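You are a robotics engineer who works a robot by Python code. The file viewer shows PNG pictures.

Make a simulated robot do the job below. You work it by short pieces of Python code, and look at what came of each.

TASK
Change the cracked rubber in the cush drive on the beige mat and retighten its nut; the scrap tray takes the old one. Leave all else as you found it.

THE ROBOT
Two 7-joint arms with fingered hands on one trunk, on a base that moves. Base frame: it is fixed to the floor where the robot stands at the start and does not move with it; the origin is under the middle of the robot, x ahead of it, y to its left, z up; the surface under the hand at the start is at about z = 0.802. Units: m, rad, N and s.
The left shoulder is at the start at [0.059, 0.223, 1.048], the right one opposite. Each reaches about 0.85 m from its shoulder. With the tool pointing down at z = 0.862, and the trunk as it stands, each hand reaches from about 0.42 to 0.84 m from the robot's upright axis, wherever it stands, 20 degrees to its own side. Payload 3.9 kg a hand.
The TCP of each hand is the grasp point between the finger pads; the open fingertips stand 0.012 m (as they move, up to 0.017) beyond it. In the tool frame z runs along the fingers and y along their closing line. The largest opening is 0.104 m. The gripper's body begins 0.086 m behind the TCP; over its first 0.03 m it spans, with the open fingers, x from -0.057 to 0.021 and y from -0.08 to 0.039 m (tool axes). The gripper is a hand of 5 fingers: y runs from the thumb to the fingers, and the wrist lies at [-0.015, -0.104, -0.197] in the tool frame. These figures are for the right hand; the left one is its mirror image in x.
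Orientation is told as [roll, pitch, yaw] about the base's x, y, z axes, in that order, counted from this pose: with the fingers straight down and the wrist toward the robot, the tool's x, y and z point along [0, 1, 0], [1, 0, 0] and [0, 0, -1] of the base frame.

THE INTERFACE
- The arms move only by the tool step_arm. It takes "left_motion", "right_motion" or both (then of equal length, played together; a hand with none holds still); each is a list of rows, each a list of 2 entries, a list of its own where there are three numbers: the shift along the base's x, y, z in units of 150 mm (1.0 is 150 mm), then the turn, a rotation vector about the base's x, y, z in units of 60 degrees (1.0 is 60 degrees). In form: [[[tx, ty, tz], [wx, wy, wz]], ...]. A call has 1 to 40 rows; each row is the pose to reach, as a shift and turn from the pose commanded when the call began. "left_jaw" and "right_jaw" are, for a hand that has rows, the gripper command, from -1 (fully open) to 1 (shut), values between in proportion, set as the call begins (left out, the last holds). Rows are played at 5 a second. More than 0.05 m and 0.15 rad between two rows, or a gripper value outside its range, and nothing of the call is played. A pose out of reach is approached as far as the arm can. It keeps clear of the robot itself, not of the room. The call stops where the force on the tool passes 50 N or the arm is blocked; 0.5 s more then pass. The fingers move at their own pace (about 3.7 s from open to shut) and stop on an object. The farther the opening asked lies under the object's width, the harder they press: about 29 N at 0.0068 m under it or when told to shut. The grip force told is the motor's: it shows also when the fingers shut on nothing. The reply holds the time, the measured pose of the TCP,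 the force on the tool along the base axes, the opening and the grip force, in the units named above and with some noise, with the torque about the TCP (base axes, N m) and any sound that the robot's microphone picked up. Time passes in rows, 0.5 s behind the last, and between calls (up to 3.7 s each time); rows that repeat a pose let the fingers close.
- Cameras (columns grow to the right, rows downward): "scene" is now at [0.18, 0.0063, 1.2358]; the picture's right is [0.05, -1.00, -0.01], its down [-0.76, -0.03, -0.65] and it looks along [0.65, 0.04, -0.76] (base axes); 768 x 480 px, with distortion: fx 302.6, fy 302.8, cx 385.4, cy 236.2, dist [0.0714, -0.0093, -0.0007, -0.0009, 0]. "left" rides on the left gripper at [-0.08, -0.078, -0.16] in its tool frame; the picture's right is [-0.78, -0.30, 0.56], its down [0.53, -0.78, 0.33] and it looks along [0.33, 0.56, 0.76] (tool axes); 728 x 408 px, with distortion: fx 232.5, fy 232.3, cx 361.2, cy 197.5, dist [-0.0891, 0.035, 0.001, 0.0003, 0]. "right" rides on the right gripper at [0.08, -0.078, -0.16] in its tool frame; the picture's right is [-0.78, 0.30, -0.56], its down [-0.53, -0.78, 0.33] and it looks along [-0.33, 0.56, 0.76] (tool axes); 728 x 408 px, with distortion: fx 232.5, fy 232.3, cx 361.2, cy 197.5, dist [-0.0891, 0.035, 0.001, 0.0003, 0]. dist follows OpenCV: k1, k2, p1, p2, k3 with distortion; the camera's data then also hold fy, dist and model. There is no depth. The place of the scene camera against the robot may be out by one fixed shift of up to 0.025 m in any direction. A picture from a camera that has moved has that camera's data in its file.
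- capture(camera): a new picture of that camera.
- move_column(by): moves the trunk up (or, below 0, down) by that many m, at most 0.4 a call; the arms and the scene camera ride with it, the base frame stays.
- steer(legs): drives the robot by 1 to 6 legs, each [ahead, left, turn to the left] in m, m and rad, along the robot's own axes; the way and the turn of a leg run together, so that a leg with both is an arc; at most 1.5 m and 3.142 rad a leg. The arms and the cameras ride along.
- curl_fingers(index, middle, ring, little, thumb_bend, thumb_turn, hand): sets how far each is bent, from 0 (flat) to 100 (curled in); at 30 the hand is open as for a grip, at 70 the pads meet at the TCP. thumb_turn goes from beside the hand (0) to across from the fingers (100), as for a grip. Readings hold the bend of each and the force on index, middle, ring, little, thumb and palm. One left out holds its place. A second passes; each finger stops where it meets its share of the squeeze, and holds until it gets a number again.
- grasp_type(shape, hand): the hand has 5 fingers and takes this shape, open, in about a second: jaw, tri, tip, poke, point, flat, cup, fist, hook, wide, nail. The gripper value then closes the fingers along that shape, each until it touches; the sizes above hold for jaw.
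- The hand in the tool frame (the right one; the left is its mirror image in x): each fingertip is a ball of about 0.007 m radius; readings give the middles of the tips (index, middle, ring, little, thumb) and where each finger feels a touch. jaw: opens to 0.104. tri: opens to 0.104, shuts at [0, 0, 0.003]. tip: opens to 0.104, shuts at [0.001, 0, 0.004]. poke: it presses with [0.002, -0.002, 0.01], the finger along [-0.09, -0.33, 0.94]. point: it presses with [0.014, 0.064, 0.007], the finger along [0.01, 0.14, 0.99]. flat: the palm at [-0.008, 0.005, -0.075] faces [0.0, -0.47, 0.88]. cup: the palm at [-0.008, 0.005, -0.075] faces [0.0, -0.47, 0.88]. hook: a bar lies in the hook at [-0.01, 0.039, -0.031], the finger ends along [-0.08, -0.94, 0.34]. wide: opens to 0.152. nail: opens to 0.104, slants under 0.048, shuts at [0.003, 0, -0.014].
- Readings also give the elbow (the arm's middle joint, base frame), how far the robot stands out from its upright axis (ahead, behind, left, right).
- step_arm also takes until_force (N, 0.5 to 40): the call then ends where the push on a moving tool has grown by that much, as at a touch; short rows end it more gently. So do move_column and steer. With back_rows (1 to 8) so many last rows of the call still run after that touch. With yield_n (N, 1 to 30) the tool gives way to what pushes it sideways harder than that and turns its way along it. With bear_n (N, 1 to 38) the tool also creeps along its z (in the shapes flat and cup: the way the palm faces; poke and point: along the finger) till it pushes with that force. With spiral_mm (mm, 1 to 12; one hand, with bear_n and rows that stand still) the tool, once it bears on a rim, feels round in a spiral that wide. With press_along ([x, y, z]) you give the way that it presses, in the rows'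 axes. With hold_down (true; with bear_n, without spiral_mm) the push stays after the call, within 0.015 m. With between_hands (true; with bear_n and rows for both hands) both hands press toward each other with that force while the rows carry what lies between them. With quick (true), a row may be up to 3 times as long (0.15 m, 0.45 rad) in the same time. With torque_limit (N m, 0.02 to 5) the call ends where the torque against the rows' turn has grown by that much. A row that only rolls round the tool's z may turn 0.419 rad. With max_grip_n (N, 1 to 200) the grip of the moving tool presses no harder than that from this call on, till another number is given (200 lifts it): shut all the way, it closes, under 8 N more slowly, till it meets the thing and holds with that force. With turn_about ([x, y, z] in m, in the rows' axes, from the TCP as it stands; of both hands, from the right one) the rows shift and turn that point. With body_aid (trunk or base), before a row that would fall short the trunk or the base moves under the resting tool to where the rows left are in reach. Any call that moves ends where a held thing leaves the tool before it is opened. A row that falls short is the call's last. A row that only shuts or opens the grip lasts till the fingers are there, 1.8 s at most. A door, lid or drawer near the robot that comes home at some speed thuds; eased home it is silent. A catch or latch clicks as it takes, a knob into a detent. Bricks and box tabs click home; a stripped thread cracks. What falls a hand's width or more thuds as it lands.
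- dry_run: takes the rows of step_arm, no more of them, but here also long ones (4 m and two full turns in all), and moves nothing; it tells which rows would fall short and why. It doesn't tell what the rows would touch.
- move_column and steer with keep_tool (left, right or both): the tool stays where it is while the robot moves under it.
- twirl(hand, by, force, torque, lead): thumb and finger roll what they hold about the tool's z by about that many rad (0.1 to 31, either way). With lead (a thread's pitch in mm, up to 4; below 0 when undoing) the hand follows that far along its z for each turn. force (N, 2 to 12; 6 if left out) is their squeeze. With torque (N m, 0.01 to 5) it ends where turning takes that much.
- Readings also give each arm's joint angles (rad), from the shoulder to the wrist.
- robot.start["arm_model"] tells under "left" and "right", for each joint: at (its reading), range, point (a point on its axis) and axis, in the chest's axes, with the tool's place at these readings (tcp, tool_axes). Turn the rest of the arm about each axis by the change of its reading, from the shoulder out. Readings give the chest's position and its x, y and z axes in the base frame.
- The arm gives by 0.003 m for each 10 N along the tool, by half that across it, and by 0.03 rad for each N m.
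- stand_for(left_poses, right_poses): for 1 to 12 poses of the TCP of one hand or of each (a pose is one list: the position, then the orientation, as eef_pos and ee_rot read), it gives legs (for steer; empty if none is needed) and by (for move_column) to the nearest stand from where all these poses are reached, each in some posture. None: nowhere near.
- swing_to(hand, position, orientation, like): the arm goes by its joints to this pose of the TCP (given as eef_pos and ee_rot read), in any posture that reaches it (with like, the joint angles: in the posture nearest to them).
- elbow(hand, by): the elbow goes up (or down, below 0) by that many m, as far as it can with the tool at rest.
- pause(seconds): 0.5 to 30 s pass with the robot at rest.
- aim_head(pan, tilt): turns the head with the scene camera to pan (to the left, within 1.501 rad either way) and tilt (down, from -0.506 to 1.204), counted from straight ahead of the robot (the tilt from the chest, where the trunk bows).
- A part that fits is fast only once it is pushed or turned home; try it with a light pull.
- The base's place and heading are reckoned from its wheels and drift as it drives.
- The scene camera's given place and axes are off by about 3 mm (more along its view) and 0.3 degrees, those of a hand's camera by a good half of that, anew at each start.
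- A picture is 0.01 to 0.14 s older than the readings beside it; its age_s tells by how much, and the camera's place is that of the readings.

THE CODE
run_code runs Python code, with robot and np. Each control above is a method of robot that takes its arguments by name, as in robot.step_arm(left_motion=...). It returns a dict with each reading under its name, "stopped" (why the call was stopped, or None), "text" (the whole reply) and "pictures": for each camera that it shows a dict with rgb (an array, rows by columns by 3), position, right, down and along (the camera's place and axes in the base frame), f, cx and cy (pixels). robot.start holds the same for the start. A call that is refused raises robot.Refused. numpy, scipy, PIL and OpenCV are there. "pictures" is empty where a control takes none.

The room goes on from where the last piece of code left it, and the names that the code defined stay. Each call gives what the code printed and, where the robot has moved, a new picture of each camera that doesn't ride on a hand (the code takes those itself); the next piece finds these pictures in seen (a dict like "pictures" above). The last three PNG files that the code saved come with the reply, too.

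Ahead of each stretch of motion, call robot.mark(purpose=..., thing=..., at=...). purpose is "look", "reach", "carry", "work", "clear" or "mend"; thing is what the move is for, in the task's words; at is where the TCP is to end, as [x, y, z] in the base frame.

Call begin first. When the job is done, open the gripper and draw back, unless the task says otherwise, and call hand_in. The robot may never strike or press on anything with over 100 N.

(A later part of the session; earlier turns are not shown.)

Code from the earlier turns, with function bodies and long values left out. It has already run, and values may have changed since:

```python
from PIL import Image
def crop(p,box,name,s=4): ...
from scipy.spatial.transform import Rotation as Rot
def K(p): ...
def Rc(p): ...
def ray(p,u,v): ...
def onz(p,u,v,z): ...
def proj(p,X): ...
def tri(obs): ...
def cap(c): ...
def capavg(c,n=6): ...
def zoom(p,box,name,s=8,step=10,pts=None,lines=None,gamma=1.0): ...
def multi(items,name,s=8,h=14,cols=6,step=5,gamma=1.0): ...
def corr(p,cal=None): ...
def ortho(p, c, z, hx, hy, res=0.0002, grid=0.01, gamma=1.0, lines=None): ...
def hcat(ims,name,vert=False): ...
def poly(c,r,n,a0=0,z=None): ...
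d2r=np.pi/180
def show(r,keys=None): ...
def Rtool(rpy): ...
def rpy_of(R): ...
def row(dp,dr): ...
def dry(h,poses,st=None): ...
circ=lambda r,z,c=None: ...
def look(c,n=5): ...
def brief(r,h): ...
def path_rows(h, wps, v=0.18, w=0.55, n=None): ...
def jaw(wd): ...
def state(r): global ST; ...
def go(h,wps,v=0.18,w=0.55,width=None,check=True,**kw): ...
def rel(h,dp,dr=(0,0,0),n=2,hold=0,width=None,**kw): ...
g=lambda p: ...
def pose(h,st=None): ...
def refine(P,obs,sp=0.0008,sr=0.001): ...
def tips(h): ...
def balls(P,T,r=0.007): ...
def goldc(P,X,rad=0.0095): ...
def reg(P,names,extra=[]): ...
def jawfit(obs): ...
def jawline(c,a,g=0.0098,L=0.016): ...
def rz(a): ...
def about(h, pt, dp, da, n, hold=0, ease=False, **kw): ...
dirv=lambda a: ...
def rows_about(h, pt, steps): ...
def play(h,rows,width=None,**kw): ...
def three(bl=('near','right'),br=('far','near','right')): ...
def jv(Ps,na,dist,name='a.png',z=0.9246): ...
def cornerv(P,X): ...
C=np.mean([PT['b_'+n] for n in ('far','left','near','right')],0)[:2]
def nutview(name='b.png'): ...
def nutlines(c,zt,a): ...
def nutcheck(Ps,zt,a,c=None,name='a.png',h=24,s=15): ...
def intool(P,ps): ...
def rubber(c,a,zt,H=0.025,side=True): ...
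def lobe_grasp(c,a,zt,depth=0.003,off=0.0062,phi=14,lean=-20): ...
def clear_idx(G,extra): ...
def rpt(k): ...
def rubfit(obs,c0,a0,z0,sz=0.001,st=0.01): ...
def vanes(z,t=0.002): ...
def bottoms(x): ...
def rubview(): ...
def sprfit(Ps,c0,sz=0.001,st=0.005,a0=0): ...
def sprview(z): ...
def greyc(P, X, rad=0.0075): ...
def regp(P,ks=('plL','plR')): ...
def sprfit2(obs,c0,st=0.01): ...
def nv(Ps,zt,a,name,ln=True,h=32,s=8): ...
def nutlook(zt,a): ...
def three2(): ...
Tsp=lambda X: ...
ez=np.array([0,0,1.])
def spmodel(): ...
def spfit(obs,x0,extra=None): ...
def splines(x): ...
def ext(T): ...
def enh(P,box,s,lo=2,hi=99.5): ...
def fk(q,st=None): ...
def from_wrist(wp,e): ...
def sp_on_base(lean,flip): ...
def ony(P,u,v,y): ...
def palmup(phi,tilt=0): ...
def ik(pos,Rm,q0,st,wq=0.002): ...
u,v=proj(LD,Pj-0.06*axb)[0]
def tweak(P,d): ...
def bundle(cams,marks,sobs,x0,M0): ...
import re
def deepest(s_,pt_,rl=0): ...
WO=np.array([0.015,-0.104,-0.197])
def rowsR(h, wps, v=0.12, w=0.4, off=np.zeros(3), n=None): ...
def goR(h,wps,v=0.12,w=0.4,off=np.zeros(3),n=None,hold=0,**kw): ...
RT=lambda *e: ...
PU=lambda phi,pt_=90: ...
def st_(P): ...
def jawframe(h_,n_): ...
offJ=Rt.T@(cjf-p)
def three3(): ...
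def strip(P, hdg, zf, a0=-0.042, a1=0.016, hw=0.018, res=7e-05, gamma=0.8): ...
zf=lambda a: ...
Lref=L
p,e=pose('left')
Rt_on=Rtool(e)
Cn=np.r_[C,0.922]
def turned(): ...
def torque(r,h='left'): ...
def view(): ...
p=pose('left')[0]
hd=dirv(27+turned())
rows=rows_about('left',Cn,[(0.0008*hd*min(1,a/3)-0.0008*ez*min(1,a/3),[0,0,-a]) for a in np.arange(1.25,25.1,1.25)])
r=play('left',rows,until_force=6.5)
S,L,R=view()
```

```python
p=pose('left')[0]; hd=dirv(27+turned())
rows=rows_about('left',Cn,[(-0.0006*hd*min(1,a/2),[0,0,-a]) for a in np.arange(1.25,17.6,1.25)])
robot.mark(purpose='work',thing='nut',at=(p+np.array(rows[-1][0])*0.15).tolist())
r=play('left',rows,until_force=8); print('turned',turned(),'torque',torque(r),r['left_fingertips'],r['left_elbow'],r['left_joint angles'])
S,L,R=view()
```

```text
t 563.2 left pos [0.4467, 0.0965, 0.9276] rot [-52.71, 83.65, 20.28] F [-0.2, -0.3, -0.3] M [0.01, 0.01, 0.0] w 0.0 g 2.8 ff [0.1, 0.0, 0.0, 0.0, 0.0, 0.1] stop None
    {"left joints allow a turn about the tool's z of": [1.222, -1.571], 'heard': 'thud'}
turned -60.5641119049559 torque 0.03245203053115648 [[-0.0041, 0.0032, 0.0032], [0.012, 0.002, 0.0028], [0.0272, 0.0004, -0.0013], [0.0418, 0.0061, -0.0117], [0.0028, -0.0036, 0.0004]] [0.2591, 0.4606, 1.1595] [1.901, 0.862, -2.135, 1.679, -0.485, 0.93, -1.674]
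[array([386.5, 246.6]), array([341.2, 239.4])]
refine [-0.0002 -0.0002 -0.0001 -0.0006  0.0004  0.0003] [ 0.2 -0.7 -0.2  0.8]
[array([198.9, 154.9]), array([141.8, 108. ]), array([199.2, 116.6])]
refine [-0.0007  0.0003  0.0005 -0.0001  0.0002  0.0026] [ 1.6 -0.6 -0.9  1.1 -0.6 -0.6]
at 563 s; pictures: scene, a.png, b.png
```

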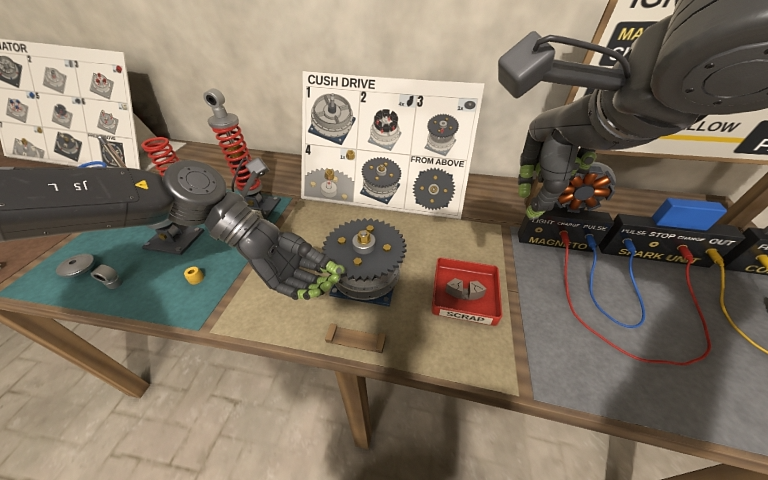

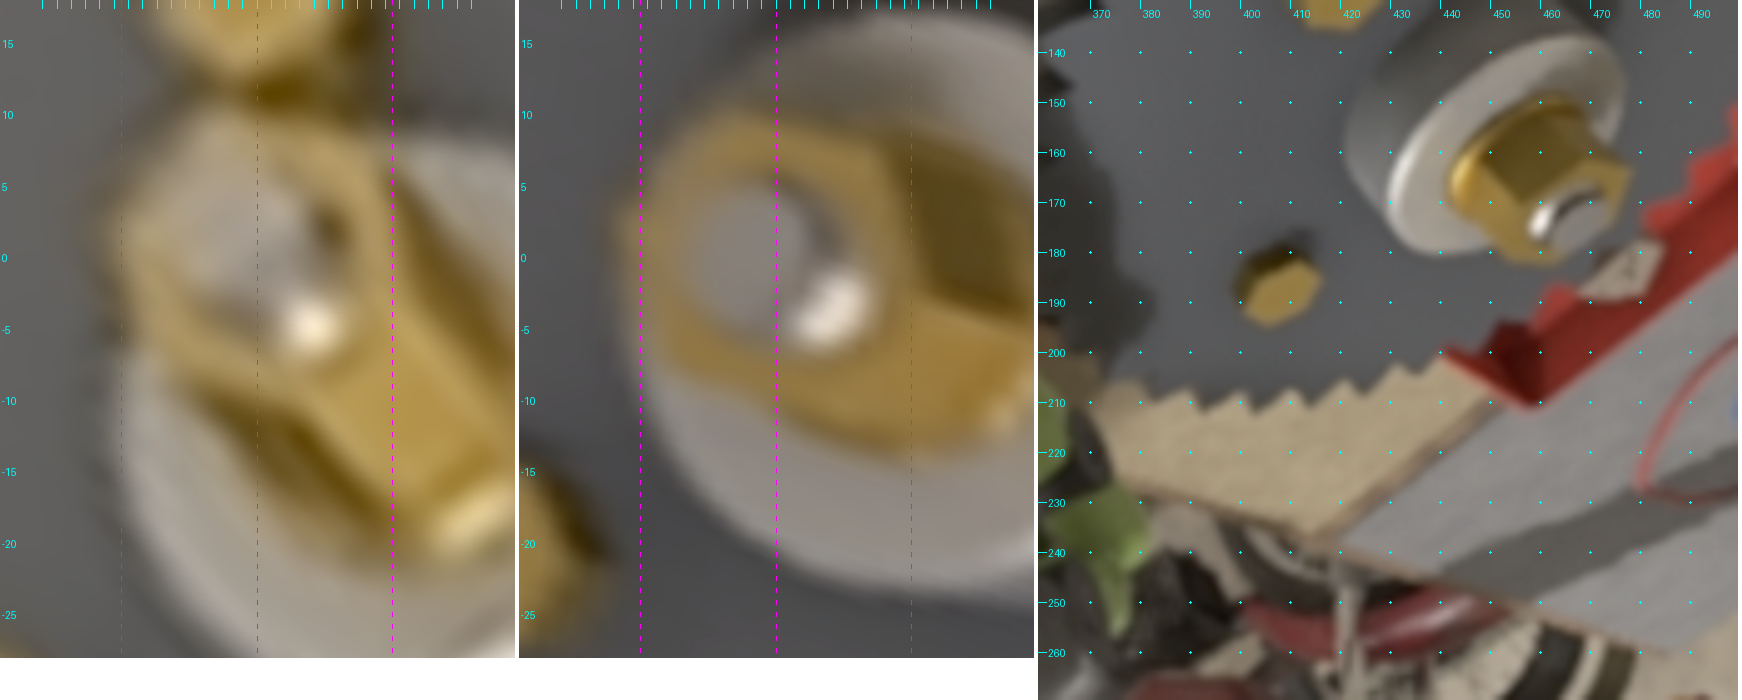

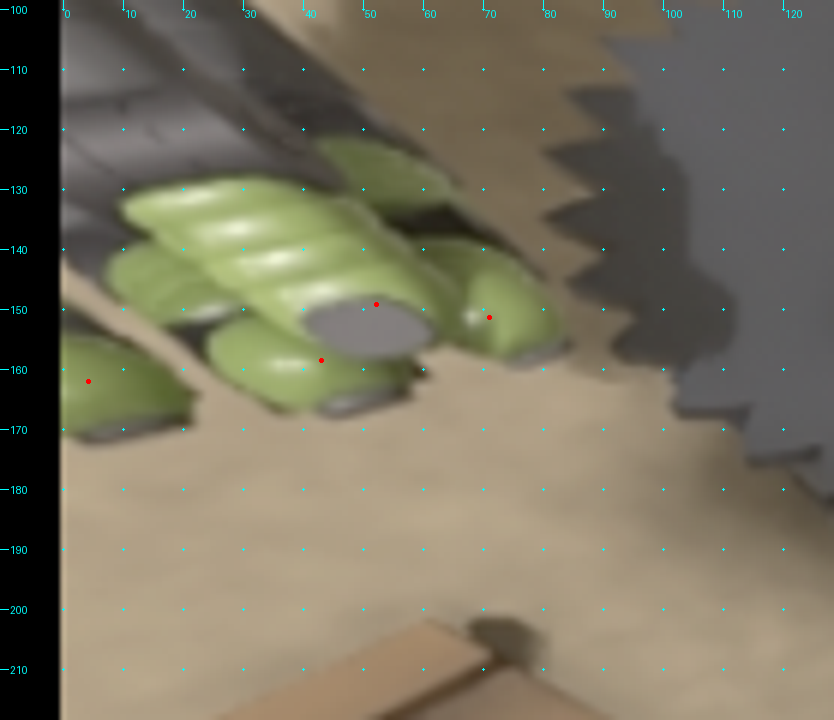

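```python
r=robot.pause(seconds=1.0); state(r); brief(r,'left')
S,L,R=look('scene',8),look('left',10),look('right',10)
Image.fromarray(L['rgb']).resize((1456,816),Image.BICUBIC).save('l.png'); Image.fromarray(R['rgb']).resize((1456,816),Image.BICUBIC).save('r.png')
```

```text
t 564.4 left pos [0.4466, 0.0965, 0.9275] rot [-52.6, 83.59, 20.4] F [0.3, 0.5, -0.5] M [-0.01, 0.01, 0.01] w 0.0 g 2.4 ff [0.0, 0.0, 0.0, 0.0, 0.0, 0.0] stop None
    {'left_mean force': [0.19, 0.23, 0.16], 'right_mean force': [-0.03, -0.02, -0.31]}
at 564 s; pictures: scene, l.png, r.png
```

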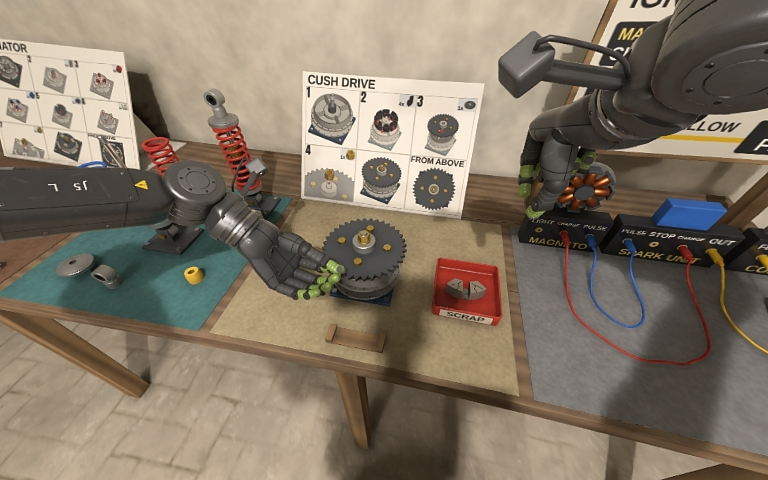

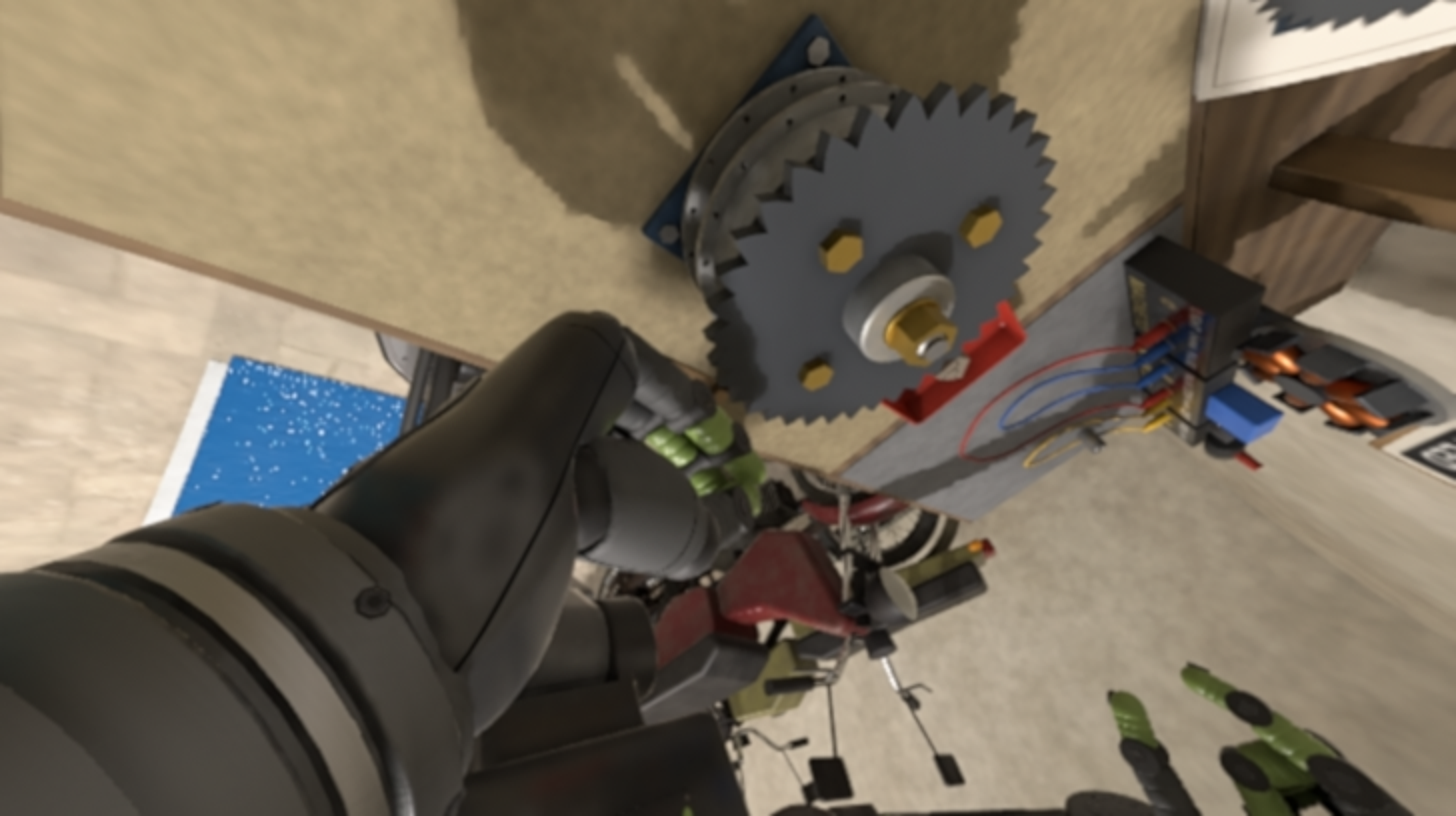

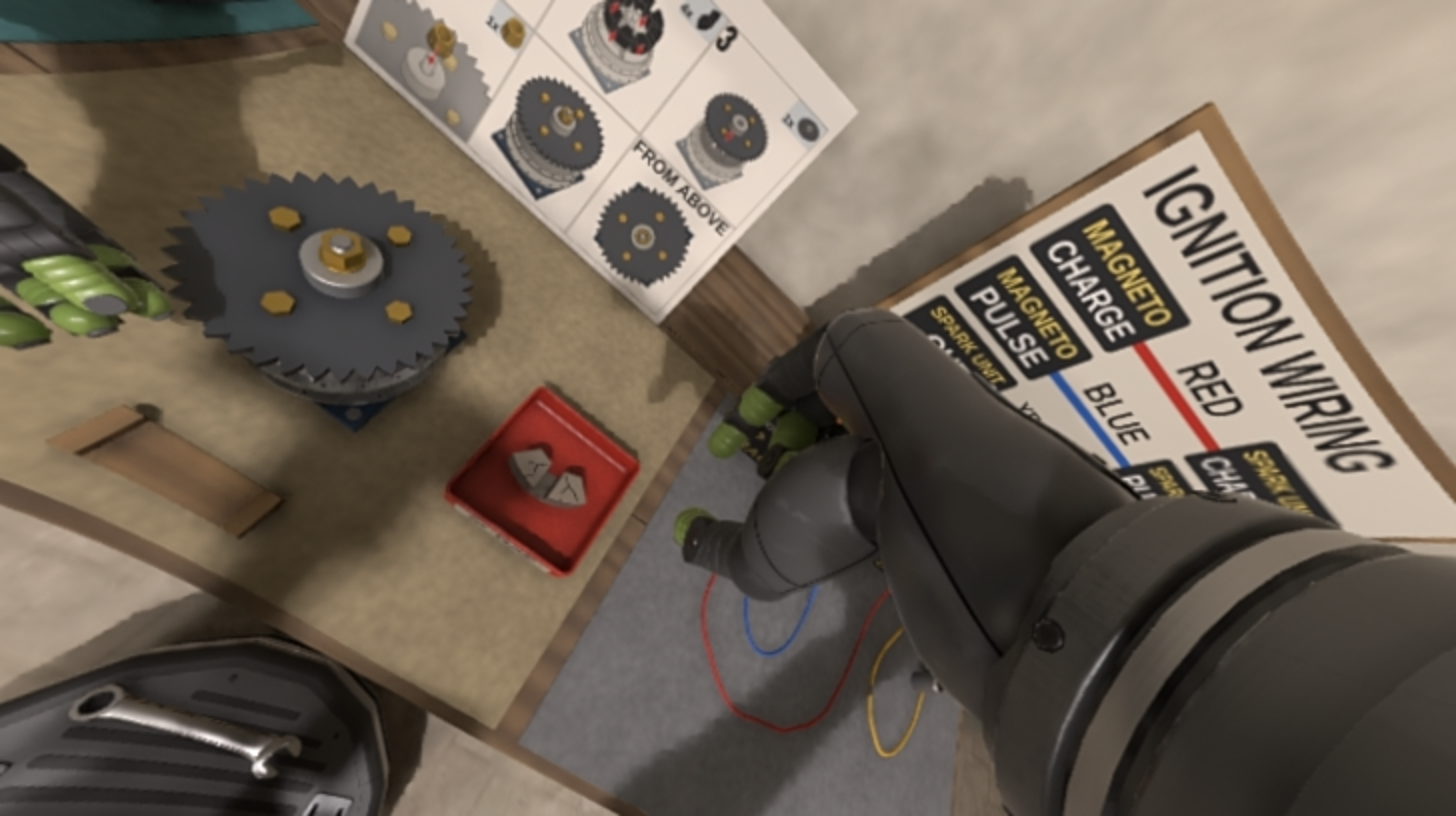

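```python
S=reg(look('scene',14),['near','right','left']);L=reg(look('left',14),['near','far','left']);R=reg(look('right',14),['near','right','far','left'])
Send,Lend,Rend=S,L,R
nutcheck((S,L,R),0.9268,-14,name='a.png',h=24,s=13)
RA=look('right',24); zoom(RA,(20,325,170,405),'b.png',11,10,gamma=0.8)
print('ring',onz(RA,48.5,351.5,0.264),'jaw',onz(RA,139,378,0.26))
import linecache
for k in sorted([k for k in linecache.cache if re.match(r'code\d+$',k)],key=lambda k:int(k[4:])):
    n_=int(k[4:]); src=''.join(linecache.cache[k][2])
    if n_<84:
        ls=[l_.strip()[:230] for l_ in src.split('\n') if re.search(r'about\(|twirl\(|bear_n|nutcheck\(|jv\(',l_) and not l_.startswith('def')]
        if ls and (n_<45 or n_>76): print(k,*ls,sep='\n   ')
```

```text
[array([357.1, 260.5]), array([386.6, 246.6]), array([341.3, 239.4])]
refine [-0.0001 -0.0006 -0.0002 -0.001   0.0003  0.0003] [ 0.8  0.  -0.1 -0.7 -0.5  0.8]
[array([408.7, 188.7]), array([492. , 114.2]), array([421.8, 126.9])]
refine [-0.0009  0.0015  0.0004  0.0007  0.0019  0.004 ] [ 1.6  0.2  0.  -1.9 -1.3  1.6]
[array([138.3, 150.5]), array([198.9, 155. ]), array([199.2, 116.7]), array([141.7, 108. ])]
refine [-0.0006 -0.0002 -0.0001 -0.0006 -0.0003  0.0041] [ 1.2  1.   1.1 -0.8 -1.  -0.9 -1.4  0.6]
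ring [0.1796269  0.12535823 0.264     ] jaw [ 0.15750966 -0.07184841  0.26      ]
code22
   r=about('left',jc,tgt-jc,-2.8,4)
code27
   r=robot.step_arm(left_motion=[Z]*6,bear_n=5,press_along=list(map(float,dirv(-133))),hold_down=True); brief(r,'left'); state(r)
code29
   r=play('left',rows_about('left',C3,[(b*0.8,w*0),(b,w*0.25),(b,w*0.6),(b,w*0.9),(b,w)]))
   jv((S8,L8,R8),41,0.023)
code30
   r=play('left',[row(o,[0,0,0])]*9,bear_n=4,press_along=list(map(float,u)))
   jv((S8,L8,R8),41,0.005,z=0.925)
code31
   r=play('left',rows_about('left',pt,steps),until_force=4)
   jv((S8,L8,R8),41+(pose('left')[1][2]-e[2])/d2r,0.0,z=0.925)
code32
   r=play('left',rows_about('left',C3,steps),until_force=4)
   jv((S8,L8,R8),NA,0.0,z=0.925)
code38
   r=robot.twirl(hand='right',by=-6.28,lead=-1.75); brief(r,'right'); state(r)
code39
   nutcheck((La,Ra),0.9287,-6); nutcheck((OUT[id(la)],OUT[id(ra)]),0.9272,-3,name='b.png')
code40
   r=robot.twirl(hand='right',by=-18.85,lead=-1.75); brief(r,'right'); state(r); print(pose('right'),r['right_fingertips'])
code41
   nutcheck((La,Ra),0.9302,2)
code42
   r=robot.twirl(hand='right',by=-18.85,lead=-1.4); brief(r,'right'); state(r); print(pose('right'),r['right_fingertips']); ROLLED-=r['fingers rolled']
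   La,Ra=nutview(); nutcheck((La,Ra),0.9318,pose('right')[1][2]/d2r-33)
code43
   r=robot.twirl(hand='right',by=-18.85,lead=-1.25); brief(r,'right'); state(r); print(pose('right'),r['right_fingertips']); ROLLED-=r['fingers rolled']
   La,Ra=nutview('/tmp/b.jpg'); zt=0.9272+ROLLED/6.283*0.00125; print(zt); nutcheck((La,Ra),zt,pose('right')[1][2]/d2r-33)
at 564 s; pictures: a.png, b.png
```

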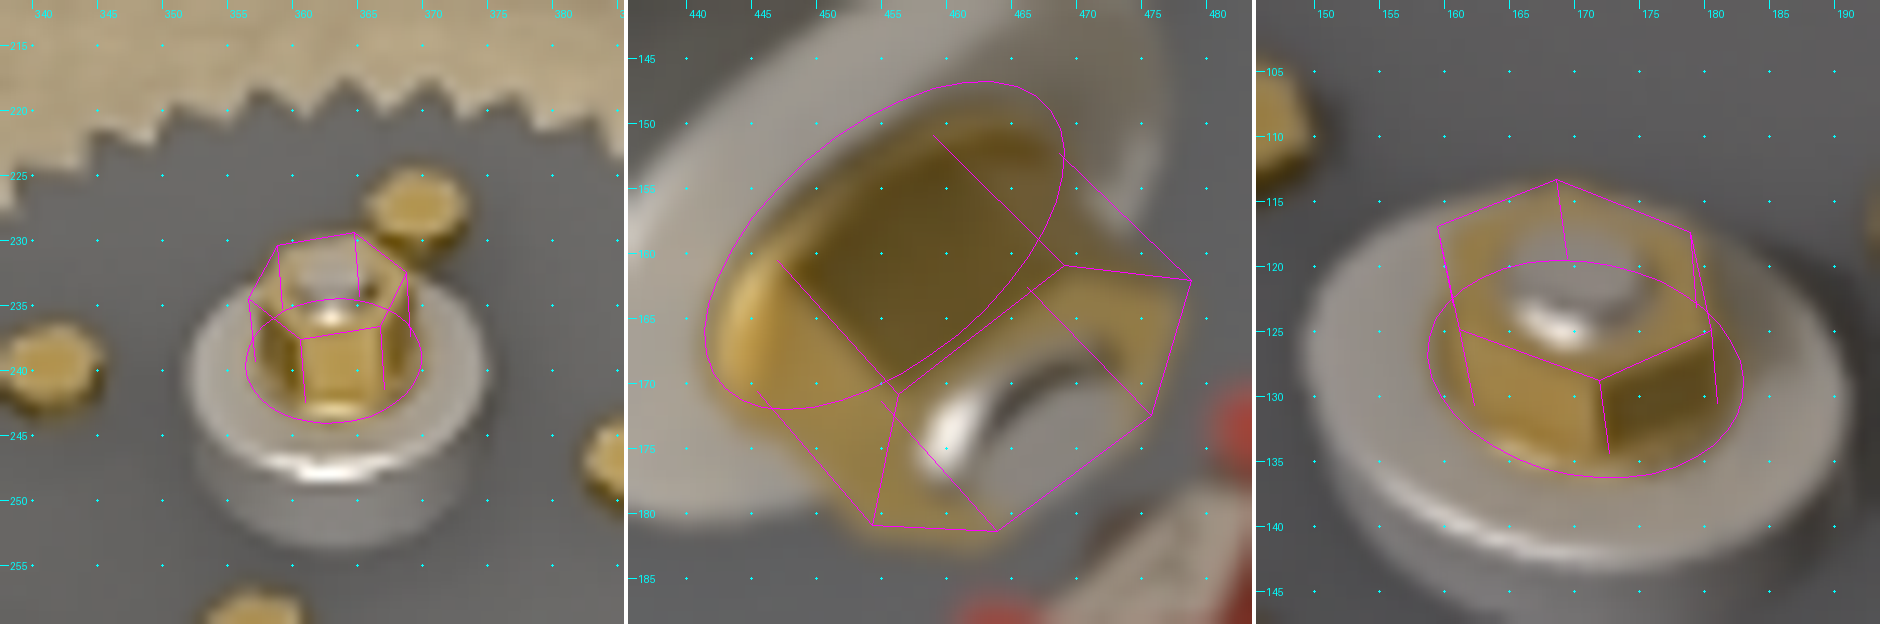

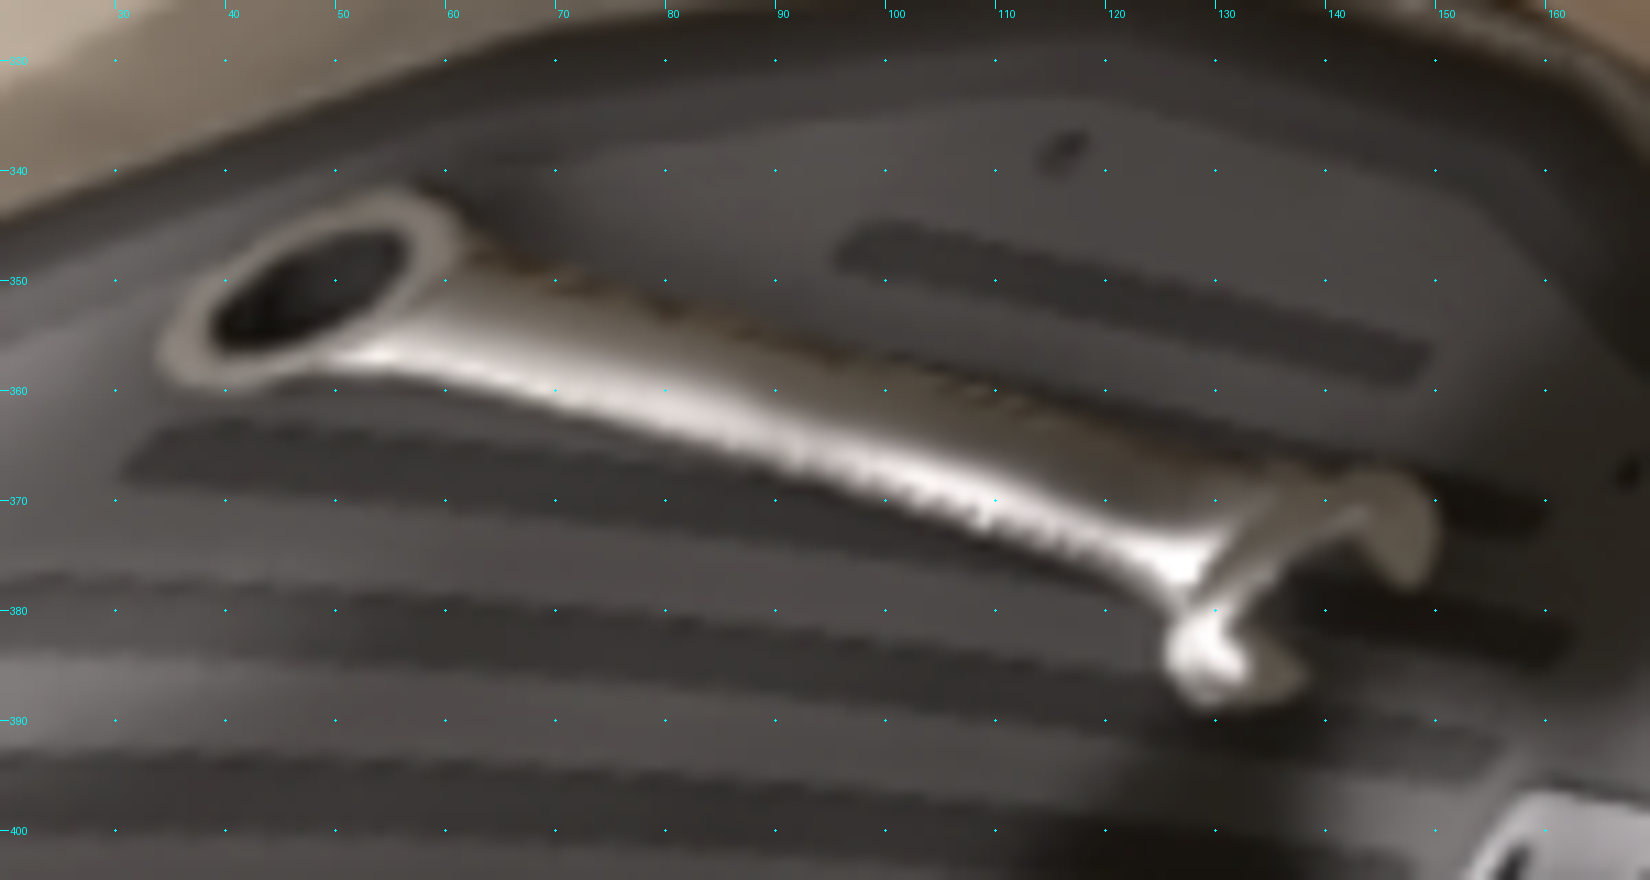

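```python
Pring=onz(RA,47.8,351.2,0.264); Pjaw=onz(RA,139.5,378.5,0.26); hs=np.arctan2(*(Pjaw-Pring)[[1,0]])/d2r; print(Pring,Pjaw,hs,np.linalg.norm(Pjaw-Pring))
p,e=pose('left'); print(p+Rtool(e)@WO)
A1=[([0.42,0.33,1.11],RT(0,65,68)),([0.30,0.43,1.12],RT(0,35,60)),([0.18,0.51,1.04],RT(0,10,45))]
A2=[([0.15,0.54,0.93],RT(0,0,5)),([0.14,0.50,0.82],RT(0,0,-45)),([0.19,0.33,0.68],RT(0,0,-96))]
print(robot.dry_run(left_motion=rowsR('left',A1,off=WO,n=20))['text'][:300])
def chain(h,wps,n=6):
    p0,e0=pose(h); R0m=Rtool(e0); prev=(p0+R0m@WO,R0m); rows=[]
    for w_,Rm in wps:
        dv=Rot.from_matrix(Rm@prev[1].T).as_rotvec()
        for i in range(1,n+1):
            Ri=Rot.from_rotvec(dv*i/n).as_matrix()@prev[1]; wi=prev[0]+(np.array(w_)-prev[0])*i/n
            rows.append(row(wi-Ri@WO-p0,Rot.from_matrix(Ri@R0m.T).as_rotvec()))
        prev=(np.array(w_),Rm)
    return rows
try: print(robot.dry_run(left_motion=chain('left',A1+A2))['text'][:400])
except Exception as ex: print(ex)
```

```text
[0.17997555 0.12681346 0.264     ] [ 0.15677981 -0.07364848  0.26      ] -96.60042476063877 0.2018391175058016
[0.47771843 0.28447212 1.04370279]
every row is in reach
left fingertips at the last pose, as now bent (base frame): [[0.246, 0.546, 0.823], [0.232, 0.557, 0.824], [0.224, 0.571, 0.827], [0.215, 0.584, 0.839], [0.234, 0.544, 0.827]]
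every row is in reach
left fingertips at the last pose, as now bent (base frame): [[0.158, 0.225, 0.479], [0.175, 0.226, 0.479], [0.191, 0.221, 0.483], [0.206, 0.218, 0.495], [0.166, 0.235, 0.481]]
at 564 s; pictures: scene
```

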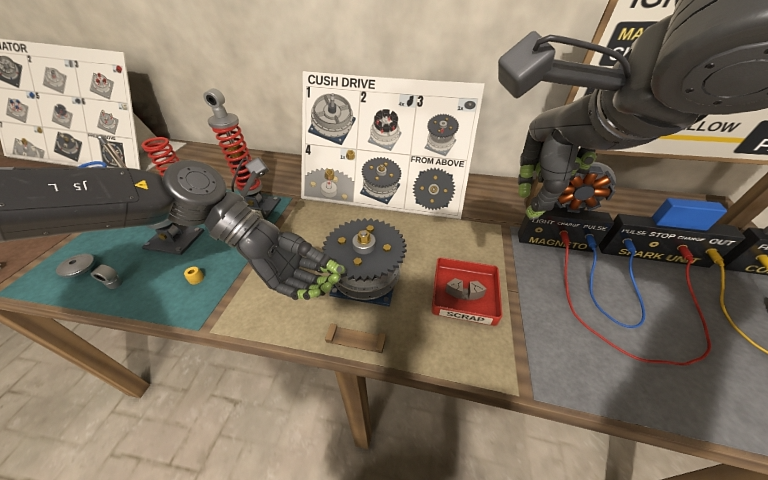

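```python
robot.mark(purpose='mend',thing='spanner',at=[0.164,0.228,0.483])
r=goR('left',A1,v=0.16,w=0.5,off=WO,max_grip_n=200,width=0.03); print(r['left_joint angles'],r['left_elbow'])
r=goR('left',A2,v=0.16,w=0.45,off=WO); print(r['left_joint angles'],r['left_elbow'])
LI=look('left',14); Image.fromarray(LI['rgb']).resize((1456,816),Image.BICUBIC).save('l.png')
u,v=proj(LI,(Pring+Pjaw)/2)[0]; zoom(LI,(u-80,v-70,u+80,v+70),'a.png',7,10,gamma=0.7,pts=np.array([Pring,Pjaw]))
```

```text
Traceback (most recent call last):
  File "code167", line 2, in <module>
    r=goR('left',A1,v=0.16,w=0.5,off=WO,max_grip_n=200,width=0.03); print(r['left_joint angles'],r['left_elbow'])
  File "code149", line 13, in goR
    return play(h,rows+[rows[-1]]*hold,**kw)
  File "code29", line 9, in play
    r=robot.step_arm(**a,**kw); brief(r,h); state(r); return r
Refused: row 7 steps farther than a row can; nothing moved
at 564 s; pictures: scene
```

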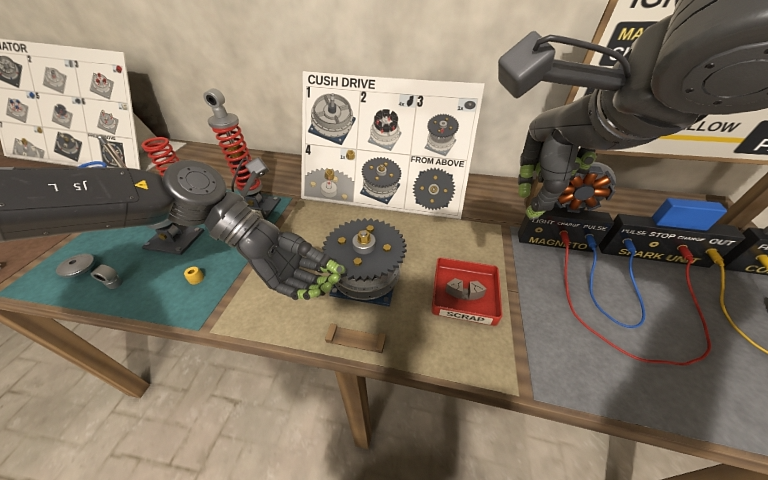

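```python
def okrows(rows):
    a=np.array([[[0,0,0],[0,0,0]]]+rows); Rs=Rot.from_rotvec(a[:,1]*60*d2r)
    return np.linalg.norm(np.diff(a[:,0],axis=0),axis=1).max()*0.15<0.048 and (Rs[1:]*Rs[:-1].inv()).magnitude().max()<0.145
def goR(h,wps,v=0.12,w=0.4,off=np.zeros(3),n=None,hold=0,**kw):
    rows=rowsR(h,wps,v,w,off,n)
    while not okrows(rows): rows=rowsR(h,wps,v,w,off,len(rows)+1)
    d=robot.dry_run(**{h+'_motion':rows})
    if 'every row is in reach' not in d['text']: print(d['text']); raise RuntimeError('reach')
    return play(h,rows+[rows[-1]]*hold,**kw)
robot.mark(purpose='mend',thing='spanner',at=[0.164,0.228,0.483])
r=goR('left',A1,v=0.16,w=0.5,off=WO,max_grip_n=200,width=0.03); print(r['left_joint angles'],r['left_elbow'])
r=goR('left',A2,v=0.16,w=0.45,off=WO); print(r['left_joint angles'],r['left_elbow'])
LI=look('left',14); Image.fromarray(LI['rgb']).resize((1456,816),Image.BICUBIC).save('l.png')
u,v=proj(LI,(Pring+Pjaw)/2)[0]; zoom(LI,(u-80,v-70,u+80,v+70),'a.png',7,10,gamma=0.7,pts=np.array([Pring,Pjaw]))
```

```text
t 569.8 left pos [0.2383, 0.5486, 0.8268] rot [0.17, 10.08, 45.15] F [0.3, -0.4, -0.6] M [0.0, -0.01, 0.0] w 0.0297 g 0.0 ff [0.1, 0.0, 0.1, 0.1, 0.0, 0.1] stop None
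    {"left joints allow a turn about the tool's z of": [0.524, -5.585]}
[2.121, 2.204, -2.061, 2.173, -2.201, 1.314, -2.297] [-0.1221, 0.4943, 1.0299]
t 576.8 left pos [0.1652, 0.2278, 0.4828] rot [-0.06, -0.17, -96.14] F [-0.8, -0.2, 0.1] M [-0.02, 0.0, 0.01] w 0.0297 g 0.1 ff [0.0, 0.1, 0.1, 0.0, 0.0, 0.1] stop None
    {"left joints allow a turn about the tool's z of": [0.0, -0.524]}
[0.911, 0.86, -2.297, 1.566, -2.88, -0.145, -2.997] [0.1929, 0.4606, 0.9527]
at 577 s; pictures: scene, l.png, a.png
```

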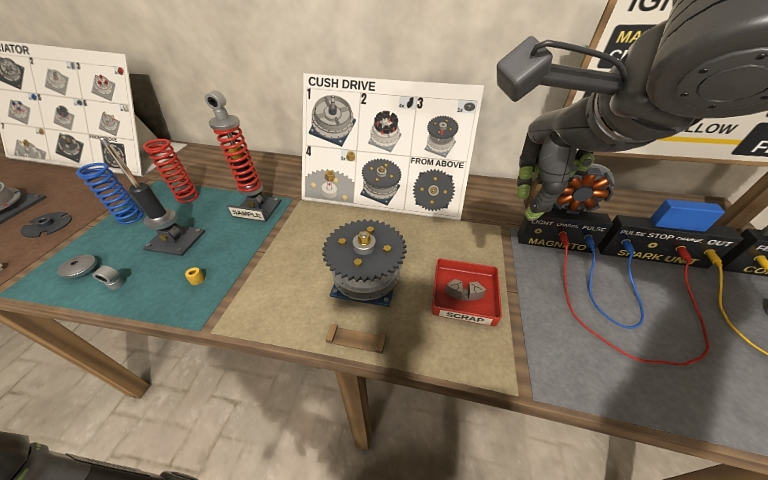

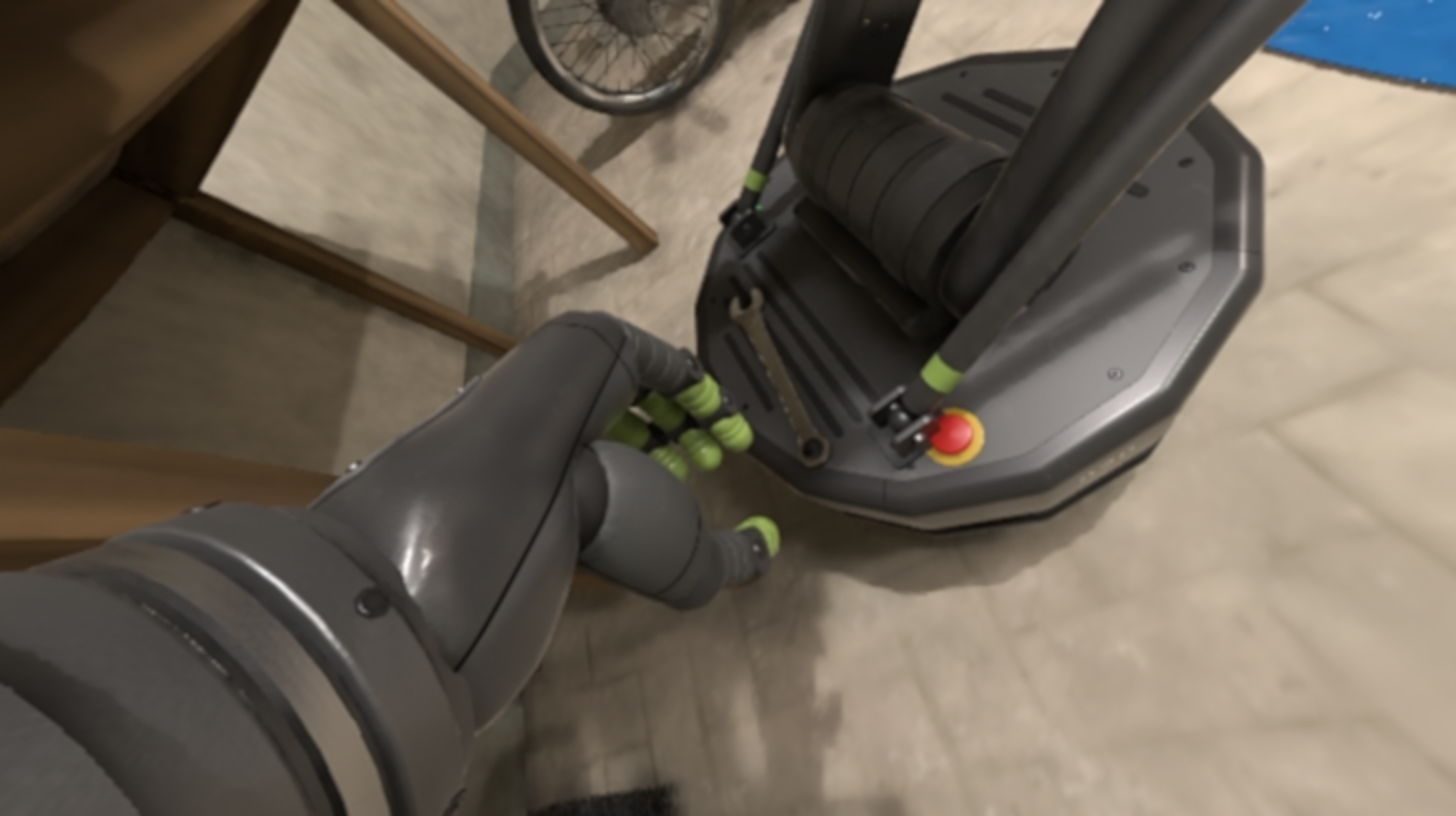

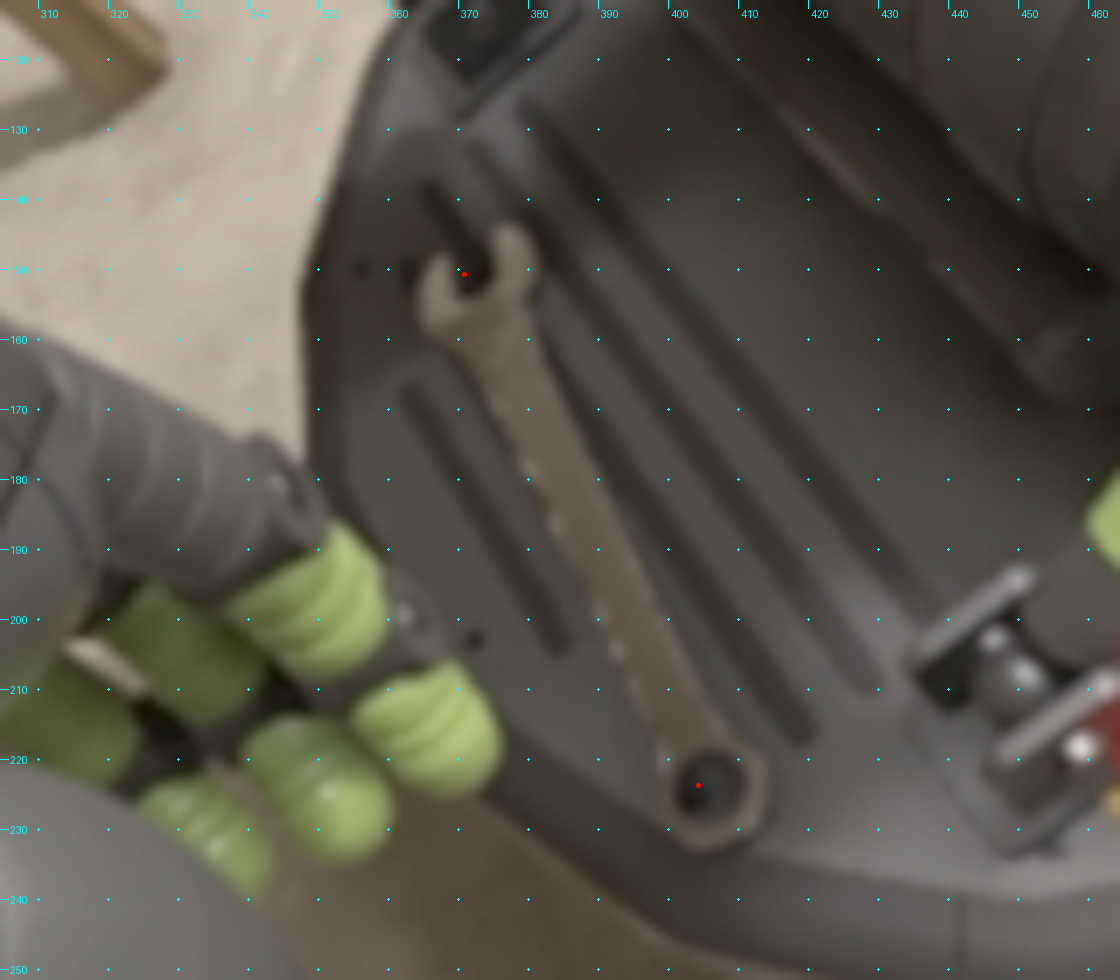

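```python
print(tri([(LI,406.2,223.8),(RA,47.8,351.2)]),tri([(LI,371.3,150),(RA,139.5,378.5)]))
q_,er=ik(np.array([0.178,0.19,0.46]),RT(0,0,-96.6),np.array([0.9,0.75,-2.25,1.45,0.26,0.2,0.14]),r); print(q_.round(2),er)
robot.mark(purpose='mend',thing='spanner',at=[0.178,0.19,0.46])
r=robot.swing_to(hand='left',position=[0.178,0.19,0.46],orientation=[0,0,-96.6*d2r],like=q_.tolist()); state(r); brief(r,'left'); print(r['left_joint angles'],r['left_elbow'])
r=robot.grasp_type(shape='tip',hand='left'); state(r)
```

```text
(array([0.17856014, 0.12745716, 0.25962396]), [array([-0.1,  0.3]), array([-0.1,  0.3])]) (array([ 0.15578483, -0.07399095,  0.25981988]), [array([-0.2,  0.4]), array([-0.2,  0.5])])
[ 0.87  0.73 -2.27  1.47  0.29  0.12  0.17] 3.2218328710679106e-06
t 581.4 left pos [0.1776, 0.1898, 0.4594] rot [0.11, 0.0, -96.49] F [-0.4, -0.2, 0.2] M [-0.01, 0.02, -0.03] w 0.0297 g 0.0 ff [0.0, 0.0, 0.0, 0.0, 0.1, 0.1] stop None
[0.864, 0.733, -2.255, 1.471, 0.278, 0.115, 0.178] [0.2029, 0.434, 0.9289]
at 582 s; pictures: scene
```

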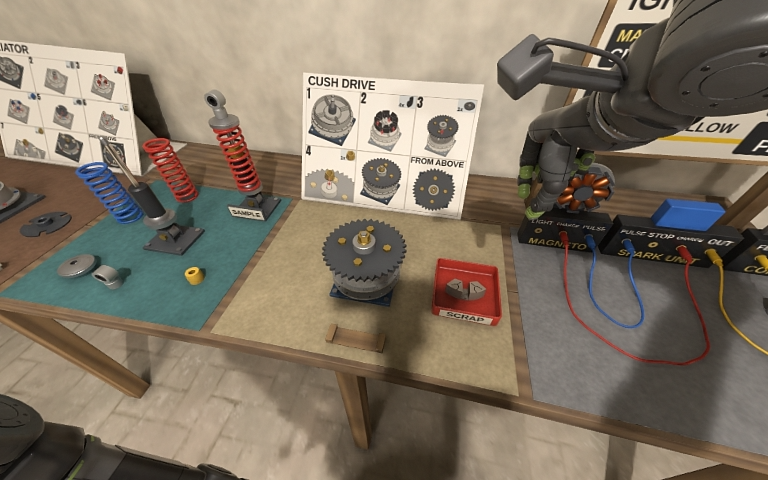

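```python
Pring=np.array([0.1787,0.1278,0.262]); ys=dirv(-96.5)
tg=Pring-0.016*ys+[0,0,0.035]
robot.mark(purpose='mend',thing='spanner',at=tg.tolist())
r=robot.move_column(by=-0.125,keep_tool='right'); state(r); brief(r,'left'); print(r['left_joint angles'],r['left_elbow'],r['chest position'])
r=go('left',[[*tg,0,0,-96.5]],v=0.025,width=0.018); print(r['left_joint angles'],r['left_elbow'],r['left_fingertips'])
LJ=look('left',14); Image.fromarray(LJ['rgb']).save('l.png')
zoom(LJ,(300,130,460,300),'a.png',7,10,gamma=0.6,pts=np.r_[[Pring],tips('left')])
```

```text
t 584.9 left pos [0.178, 0.1901, 0.3357] rot [0.23, 0.0, -96.49] F [-0.2, -0.7, -0.2] M [0.02, 0.01, 0.01] w 0.0988 g 0.2 ff [0.0, 0.0, 0.0, 0.1, 0.0, 0.0] stop None
[0.922, 0.855, -2.131, 1.63, 0.07, -0.002, 0.237] [0.2142, 0.4605, 0.788] [0.0508, 0.001, 0.9848]
t 587.8 left pos [0.1804, 0.1443, 0.2975] rot [-0.52, -0.17, -96.6] F [1.2, -0.1, -0.2] M [0.0, 0.0, -0.01] w 0.0168 g 0.0 ff [0.0, 0.0, 0.0, 0.1, 0.0, 0.1] stop None
    {"left joints allow a turn about the tool's z of": [0.524, -1.571]}
[0.846, 0.681, -2.087, 1.466, 0.096, -0.01, 0.26] [0.2223, 0.4177, 0.7477] [[-0.0008, 0.0156, 0.004], [0.0094, -0.0041, -0.0474], [0.0249, -0.0069, -0.0552], [0.0373, -0.0085, -0.0612], [-0.0003, -0.017, 0.0033]]
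at 588 s; pictures: scene, l.png, a.png
```

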